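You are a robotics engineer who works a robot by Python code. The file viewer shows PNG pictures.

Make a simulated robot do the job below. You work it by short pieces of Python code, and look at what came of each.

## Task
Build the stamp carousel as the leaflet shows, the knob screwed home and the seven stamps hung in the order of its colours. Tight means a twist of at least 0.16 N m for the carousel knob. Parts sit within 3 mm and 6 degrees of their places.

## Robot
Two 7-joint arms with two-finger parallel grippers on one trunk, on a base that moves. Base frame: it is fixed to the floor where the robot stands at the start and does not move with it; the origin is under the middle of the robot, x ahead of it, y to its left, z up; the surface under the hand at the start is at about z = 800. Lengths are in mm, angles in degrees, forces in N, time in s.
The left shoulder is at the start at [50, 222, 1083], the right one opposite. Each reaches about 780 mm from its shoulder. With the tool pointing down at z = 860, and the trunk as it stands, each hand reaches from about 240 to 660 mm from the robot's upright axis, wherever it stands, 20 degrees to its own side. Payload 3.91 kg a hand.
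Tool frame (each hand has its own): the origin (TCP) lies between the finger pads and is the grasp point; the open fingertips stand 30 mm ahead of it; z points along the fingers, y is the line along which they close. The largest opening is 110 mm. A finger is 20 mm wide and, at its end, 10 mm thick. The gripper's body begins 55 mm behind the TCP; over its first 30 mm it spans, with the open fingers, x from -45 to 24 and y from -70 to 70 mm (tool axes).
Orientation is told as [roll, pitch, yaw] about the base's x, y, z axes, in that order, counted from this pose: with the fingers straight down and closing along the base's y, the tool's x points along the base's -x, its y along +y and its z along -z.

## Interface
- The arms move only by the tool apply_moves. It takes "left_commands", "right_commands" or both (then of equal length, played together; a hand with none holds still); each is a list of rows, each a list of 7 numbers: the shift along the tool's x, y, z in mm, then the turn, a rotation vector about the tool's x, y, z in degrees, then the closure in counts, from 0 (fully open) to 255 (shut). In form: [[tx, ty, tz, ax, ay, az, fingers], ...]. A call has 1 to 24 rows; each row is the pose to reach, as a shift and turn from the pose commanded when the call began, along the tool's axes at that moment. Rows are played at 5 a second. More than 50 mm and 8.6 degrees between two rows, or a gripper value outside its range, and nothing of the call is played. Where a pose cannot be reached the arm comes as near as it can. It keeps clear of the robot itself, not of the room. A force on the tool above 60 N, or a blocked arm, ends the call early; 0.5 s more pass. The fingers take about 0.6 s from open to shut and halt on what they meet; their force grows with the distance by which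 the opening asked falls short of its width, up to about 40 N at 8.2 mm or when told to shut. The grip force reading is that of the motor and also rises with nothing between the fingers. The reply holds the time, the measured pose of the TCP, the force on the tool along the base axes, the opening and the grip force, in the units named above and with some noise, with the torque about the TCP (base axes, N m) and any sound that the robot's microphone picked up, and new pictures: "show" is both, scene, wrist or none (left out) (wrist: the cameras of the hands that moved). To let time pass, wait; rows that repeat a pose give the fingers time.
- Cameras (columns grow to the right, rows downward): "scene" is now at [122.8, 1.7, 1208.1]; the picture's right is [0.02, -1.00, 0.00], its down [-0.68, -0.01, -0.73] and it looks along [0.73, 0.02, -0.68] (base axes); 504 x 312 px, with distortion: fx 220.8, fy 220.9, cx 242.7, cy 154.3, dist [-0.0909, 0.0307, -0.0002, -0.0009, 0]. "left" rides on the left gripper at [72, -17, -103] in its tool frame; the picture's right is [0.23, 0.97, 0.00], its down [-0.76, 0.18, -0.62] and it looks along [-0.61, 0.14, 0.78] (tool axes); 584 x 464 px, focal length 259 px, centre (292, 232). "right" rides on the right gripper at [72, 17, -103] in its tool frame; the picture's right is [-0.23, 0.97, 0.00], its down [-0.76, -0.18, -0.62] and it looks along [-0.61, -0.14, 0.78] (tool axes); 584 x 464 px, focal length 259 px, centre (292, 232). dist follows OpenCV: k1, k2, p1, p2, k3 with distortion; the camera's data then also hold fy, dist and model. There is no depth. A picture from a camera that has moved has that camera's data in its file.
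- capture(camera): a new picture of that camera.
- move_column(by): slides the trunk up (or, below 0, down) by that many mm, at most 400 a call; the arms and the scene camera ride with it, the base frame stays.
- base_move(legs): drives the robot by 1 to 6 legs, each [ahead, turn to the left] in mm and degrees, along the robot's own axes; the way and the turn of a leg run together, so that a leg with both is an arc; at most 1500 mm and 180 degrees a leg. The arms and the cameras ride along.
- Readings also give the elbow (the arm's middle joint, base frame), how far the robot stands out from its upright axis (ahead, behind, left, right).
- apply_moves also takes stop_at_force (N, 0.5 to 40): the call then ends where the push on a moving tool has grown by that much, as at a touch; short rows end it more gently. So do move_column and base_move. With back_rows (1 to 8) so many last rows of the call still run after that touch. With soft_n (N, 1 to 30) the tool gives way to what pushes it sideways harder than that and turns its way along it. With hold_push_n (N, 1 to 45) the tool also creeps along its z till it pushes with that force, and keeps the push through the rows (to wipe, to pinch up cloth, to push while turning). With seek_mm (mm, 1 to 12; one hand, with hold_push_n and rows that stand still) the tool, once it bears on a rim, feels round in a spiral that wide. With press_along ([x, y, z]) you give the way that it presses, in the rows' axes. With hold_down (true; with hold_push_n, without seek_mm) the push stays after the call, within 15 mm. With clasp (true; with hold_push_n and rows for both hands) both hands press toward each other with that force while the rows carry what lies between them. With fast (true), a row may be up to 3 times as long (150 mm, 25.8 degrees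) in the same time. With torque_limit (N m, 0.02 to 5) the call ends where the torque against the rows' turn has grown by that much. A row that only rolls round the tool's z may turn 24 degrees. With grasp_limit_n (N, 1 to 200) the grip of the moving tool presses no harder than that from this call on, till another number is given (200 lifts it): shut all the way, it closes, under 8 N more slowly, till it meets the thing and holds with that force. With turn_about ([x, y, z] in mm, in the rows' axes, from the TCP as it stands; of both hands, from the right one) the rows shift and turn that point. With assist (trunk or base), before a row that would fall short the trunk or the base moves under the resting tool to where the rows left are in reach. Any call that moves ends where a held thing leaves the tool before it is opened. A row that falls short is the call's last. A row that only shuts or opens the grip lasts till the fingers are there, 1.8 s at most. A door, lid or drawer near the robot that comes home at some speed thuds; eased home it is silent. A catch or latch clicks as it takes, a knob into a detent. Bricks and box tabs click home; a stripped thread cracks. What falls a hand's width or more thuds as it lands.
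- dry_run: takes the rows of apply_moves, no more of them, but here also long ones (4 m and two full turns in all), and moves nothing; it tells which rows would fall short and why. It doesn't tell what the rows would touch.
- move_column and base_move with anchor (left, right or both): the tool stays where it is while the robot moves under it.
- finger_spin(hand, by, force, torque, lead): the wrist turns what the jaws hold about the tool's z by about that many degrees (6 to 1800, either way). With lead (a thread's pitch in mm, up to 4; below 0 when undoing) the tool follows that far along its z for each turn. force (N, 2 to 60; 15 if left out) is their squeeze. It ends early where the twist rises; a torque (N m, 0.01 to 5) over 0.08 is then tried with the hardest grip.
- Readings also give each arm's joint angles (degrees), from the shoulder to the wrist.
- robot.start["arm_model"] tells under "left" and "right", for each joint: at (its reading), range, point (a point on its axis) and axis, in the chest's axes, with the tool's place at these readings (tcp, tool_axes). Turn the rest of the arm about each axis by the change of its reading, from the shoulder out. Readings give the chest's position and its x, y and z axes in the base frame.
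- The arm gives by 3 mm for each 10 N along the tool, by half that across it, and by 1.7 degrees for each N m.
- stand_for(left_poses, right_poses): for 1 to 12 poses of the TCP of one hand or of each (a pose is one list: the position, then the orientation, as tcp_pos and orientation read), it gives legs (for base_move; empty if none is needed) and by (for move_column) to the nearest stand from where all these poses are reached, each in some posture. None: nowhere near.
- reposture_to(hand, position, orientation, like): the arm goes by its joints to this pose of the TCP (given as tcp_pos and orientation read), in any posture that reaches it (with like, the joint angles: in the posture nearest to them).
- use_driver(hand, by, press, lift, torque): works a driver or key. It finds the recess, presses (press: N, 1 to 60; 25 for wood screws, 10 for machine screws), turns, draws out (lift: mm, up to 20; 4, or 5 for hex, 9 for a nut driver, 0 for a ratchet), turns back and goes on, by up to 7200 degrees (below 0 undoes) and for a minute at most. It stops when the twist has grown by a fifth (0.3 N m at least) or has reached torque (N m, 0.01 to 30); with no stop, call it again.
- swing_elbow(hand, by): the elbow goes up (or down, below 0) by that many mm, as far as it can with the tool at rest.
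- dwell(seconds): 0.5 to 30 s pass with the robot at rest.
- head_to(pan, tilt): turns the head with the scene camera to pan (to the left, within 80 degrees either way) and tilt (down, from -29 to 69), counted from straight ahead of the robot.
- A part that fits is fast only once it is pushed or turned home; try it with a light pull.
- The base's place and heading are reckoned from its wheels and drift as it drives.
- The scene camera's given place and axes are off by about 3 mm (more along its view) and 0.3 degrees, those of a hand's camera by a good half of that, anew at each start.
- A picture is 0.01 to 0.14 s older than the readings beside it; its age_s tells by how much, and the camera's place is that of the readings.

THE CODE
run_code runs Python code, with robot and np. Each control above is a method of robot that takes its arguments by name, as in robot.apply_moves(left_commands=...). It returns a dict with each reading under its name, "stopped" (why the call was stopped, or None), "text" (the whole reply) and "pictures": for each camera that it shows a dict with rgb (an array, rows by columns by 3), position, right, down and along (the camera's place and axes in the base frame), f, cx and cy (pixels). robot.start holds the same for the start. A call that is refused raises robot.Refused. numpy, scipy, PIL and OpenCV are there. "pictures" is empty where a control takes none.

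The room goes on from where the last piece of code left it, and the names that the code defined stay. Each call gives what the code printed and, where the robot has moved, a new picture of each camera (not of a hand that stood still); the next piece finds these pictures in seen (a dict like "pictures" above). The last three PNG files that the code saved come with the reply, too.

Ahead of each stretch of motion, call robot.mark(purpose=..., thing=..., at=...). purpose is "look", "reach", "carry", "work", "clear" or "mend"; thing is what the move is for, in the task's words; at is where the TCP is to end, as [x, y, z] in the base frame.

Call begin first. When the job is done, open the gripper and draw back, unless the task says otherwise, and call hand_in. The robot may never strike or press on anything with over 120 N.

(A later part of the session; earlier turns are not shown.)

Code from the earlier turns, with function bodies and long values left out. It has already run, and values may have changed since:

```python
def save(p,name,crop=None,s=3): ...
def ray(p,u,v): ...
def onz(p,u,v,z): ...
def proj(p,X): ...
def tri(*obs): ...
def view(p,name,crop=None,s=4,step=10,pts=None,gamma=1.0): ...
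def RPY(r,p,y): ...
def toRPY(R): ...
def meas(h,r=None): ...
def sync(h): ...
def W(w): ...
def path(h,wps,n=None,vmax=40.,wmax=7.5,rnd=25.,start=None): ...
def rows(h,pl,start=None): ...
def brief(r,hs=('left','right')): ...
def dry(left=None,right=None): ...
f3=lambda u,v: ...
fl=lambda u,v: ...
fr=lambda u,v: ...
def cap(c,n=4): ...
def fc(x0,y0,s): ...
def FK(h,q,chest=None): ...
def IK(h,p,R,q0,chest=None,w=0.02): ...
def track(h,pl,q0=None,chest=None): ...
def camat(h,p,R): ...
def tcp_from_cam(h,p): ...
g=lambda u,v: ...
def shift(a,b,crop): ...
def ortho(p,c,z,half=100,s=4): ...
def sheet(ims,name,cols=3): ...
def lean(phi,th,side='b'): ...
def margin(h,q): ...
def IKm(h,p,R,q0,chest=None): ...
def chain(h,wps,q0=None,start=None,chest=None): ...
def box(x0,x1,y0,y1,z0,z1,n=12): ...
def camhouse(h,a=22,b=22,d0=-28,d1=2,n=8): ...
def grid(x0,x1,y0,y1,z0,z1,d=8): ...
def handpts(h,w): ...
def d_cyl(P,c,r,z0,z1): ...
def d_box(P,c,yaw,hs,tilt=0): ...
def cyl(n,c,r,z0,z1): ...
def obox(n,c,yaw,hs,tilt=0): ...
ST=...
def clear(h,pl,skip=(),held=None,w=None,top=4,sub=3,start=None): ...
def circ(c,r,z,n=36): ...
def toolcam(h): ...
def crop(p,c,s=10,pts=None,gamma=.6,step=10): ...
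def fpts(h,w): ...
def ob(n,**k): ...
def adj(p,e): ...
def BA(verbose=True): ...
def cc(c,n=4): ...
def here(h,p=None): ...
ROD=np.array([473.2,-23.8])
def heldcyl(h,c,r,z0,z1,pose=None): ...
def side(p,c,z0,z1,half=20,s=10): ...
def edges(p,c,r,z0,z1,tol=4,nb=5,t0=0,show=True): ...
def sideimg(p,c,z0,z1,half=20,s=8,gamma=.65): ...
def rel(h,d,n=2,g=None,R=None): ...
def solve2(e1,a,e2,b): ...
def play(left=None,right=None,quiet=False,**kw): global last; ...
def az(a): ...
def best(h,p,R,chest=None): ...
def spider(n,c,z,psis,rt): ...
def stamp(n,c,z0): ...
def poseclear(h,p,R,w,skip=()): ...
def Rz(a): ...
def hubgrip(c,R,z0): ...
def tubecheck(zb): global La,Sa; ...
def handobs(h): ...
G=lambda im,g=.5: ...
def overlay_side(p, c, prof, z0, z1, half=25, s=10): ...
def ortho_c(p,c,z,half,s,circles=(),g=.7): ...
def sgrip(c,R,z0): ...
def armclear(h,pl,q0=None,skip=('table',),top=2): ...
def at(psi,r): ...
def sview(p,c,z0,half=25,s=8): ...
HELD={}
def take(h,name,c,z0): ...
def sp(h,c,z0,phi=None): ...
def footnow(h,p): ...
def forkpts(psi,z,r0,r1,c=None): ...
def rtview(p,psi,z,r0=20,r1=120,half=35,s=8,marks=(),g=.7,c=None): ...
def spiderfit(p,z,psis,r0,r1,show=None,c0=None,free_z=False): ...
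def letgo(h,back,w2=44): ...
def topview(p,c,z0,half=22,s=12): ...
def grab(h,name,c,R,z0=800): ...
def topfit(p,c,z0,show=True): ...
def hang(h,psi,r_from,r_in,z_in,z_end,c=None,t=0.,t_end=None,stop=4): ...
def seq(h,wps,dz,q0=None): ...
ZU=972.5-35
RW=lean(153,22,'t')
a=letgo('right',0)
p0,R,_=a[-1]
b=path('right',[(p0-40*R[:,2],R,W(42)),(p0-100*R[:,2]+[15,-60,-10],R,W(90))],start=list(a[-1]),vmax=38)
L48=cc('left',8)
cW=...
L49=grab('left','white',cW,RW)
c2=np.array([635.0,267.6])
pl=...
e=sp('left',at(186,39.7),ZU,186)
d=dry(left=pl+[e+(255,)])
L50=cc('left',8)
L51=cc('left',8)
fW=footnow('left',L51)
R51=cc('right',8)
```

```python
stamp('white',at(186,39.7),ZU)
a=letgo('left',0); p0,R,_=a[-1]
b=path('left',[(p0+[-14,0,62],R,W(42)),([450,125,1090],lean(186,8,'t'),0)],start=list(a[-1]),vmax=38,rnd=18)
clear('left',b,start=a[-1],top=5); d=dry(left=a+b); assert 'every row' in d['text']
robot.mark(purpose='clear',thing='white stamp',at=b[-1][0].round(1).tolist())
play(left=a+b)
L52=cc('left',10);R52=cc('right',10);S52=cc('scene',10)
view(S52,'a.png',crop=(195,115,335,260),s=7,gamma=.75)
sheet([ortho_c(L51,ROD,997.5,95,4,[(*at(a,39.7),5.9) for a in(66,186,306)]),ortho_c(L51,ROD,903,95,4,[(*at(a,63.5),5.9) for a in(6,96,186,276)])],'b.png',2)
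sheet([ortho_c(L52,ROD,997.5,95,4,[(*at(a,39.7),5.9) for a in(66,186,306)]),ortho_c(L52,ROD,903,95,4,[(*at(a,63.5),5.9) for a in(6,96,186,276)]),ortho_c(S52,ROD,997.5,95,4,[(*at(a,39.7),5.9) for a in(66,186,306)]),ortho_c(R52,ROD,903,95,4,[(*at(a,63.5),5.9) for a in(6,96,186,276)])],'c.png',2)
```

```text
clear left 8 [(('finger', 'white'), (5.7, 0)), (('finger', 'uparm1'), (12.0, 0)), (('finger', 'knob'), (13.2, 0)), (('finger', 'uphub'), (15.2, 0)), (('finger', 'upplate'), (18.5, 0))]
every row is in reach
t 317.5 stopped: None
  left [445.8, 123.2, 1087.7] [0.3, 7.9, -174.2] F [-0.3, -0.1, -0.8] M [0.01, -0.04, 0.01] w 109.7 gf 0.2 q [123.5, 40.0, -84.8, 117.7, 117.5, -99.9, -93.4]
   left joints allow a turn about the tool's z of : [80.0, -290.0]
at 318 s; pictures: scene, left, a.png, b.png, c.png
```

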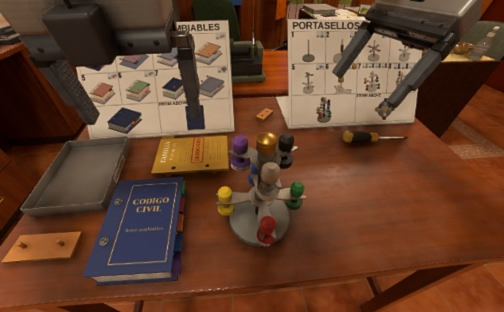

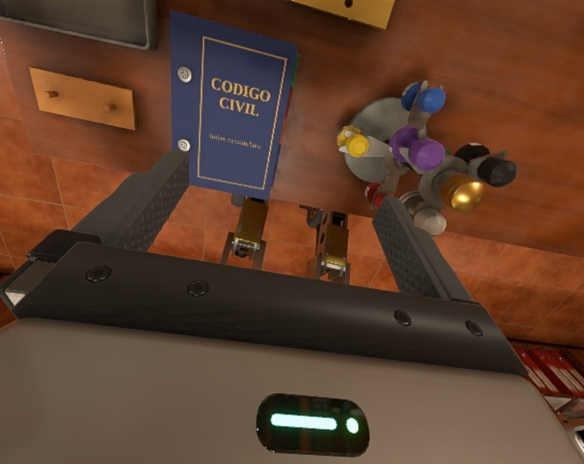

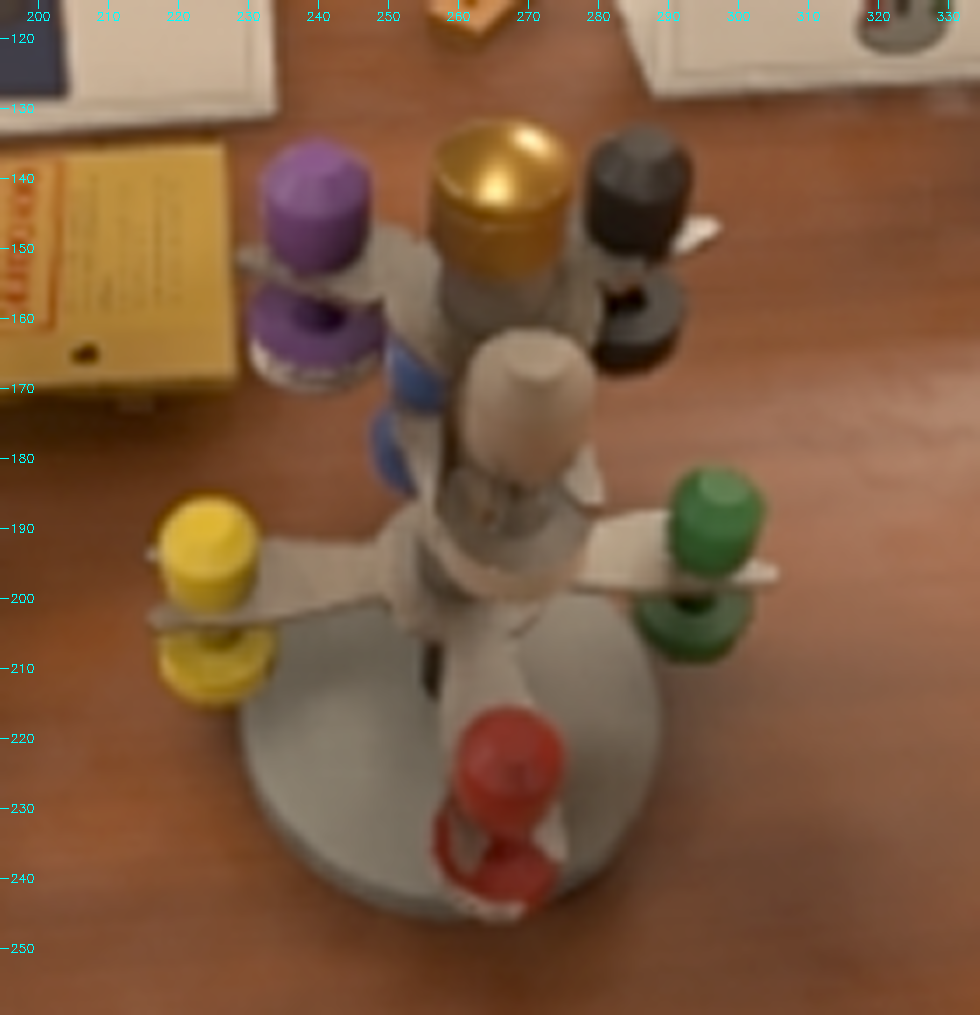

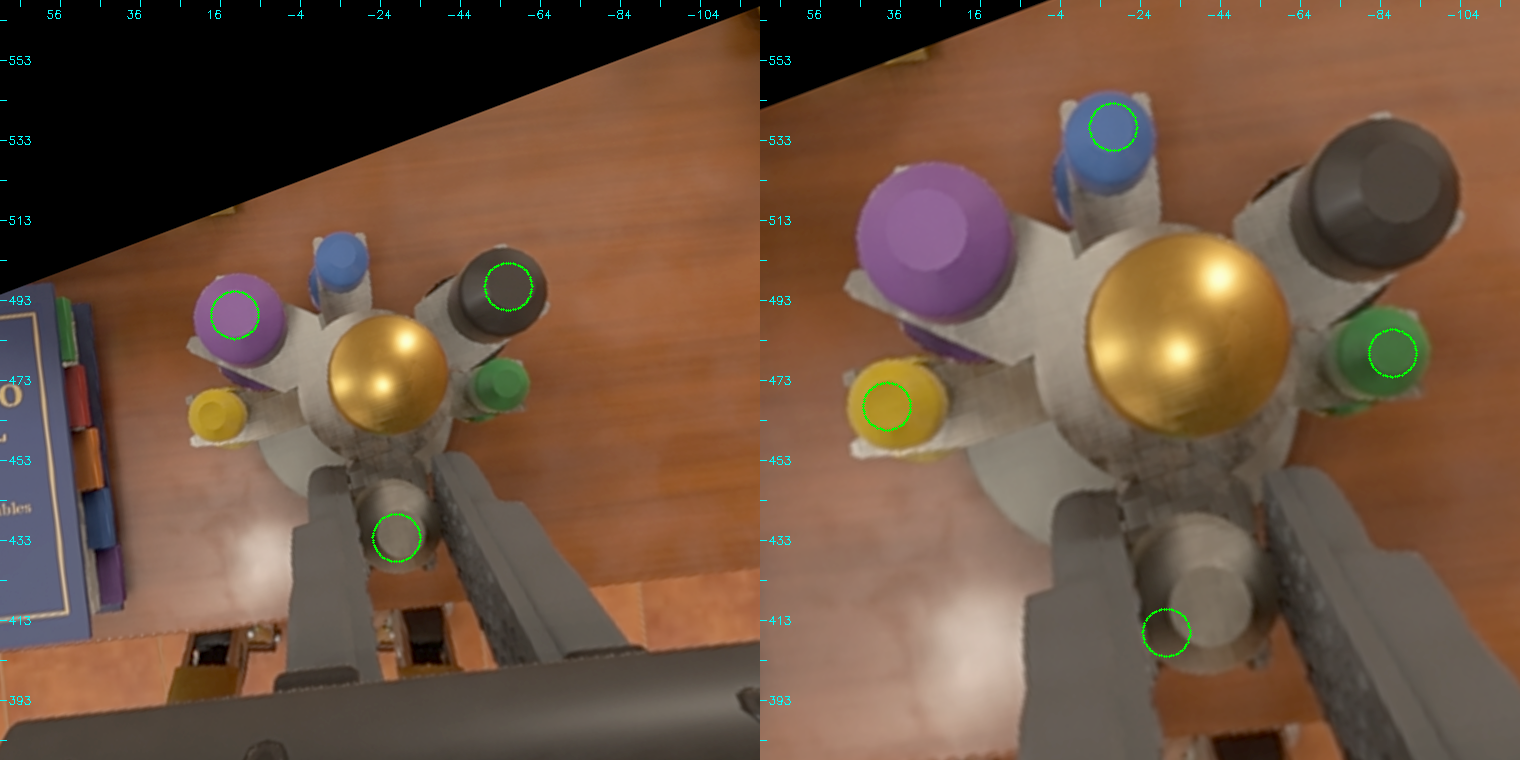

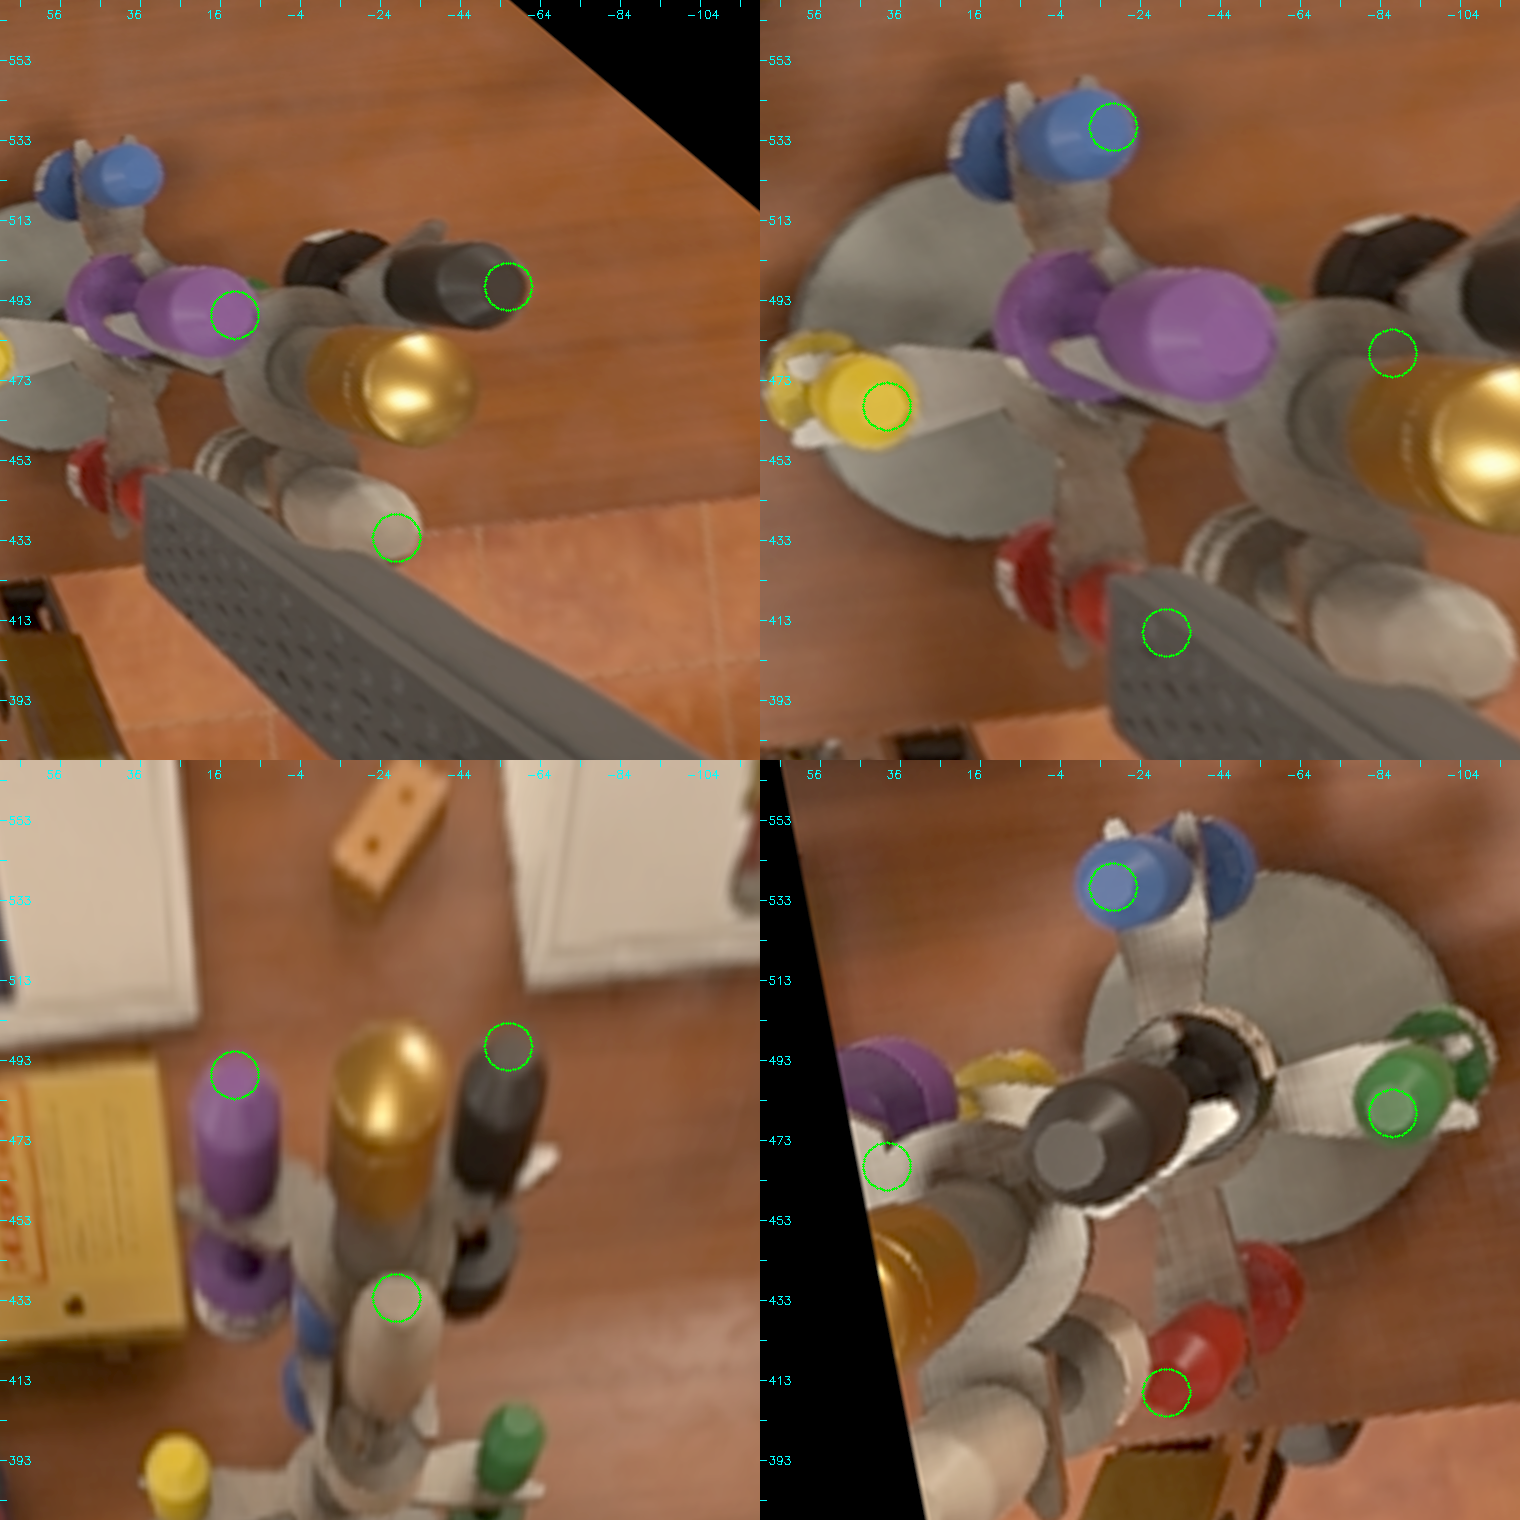

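Request:
hand_in()

```text
Handed in.
```

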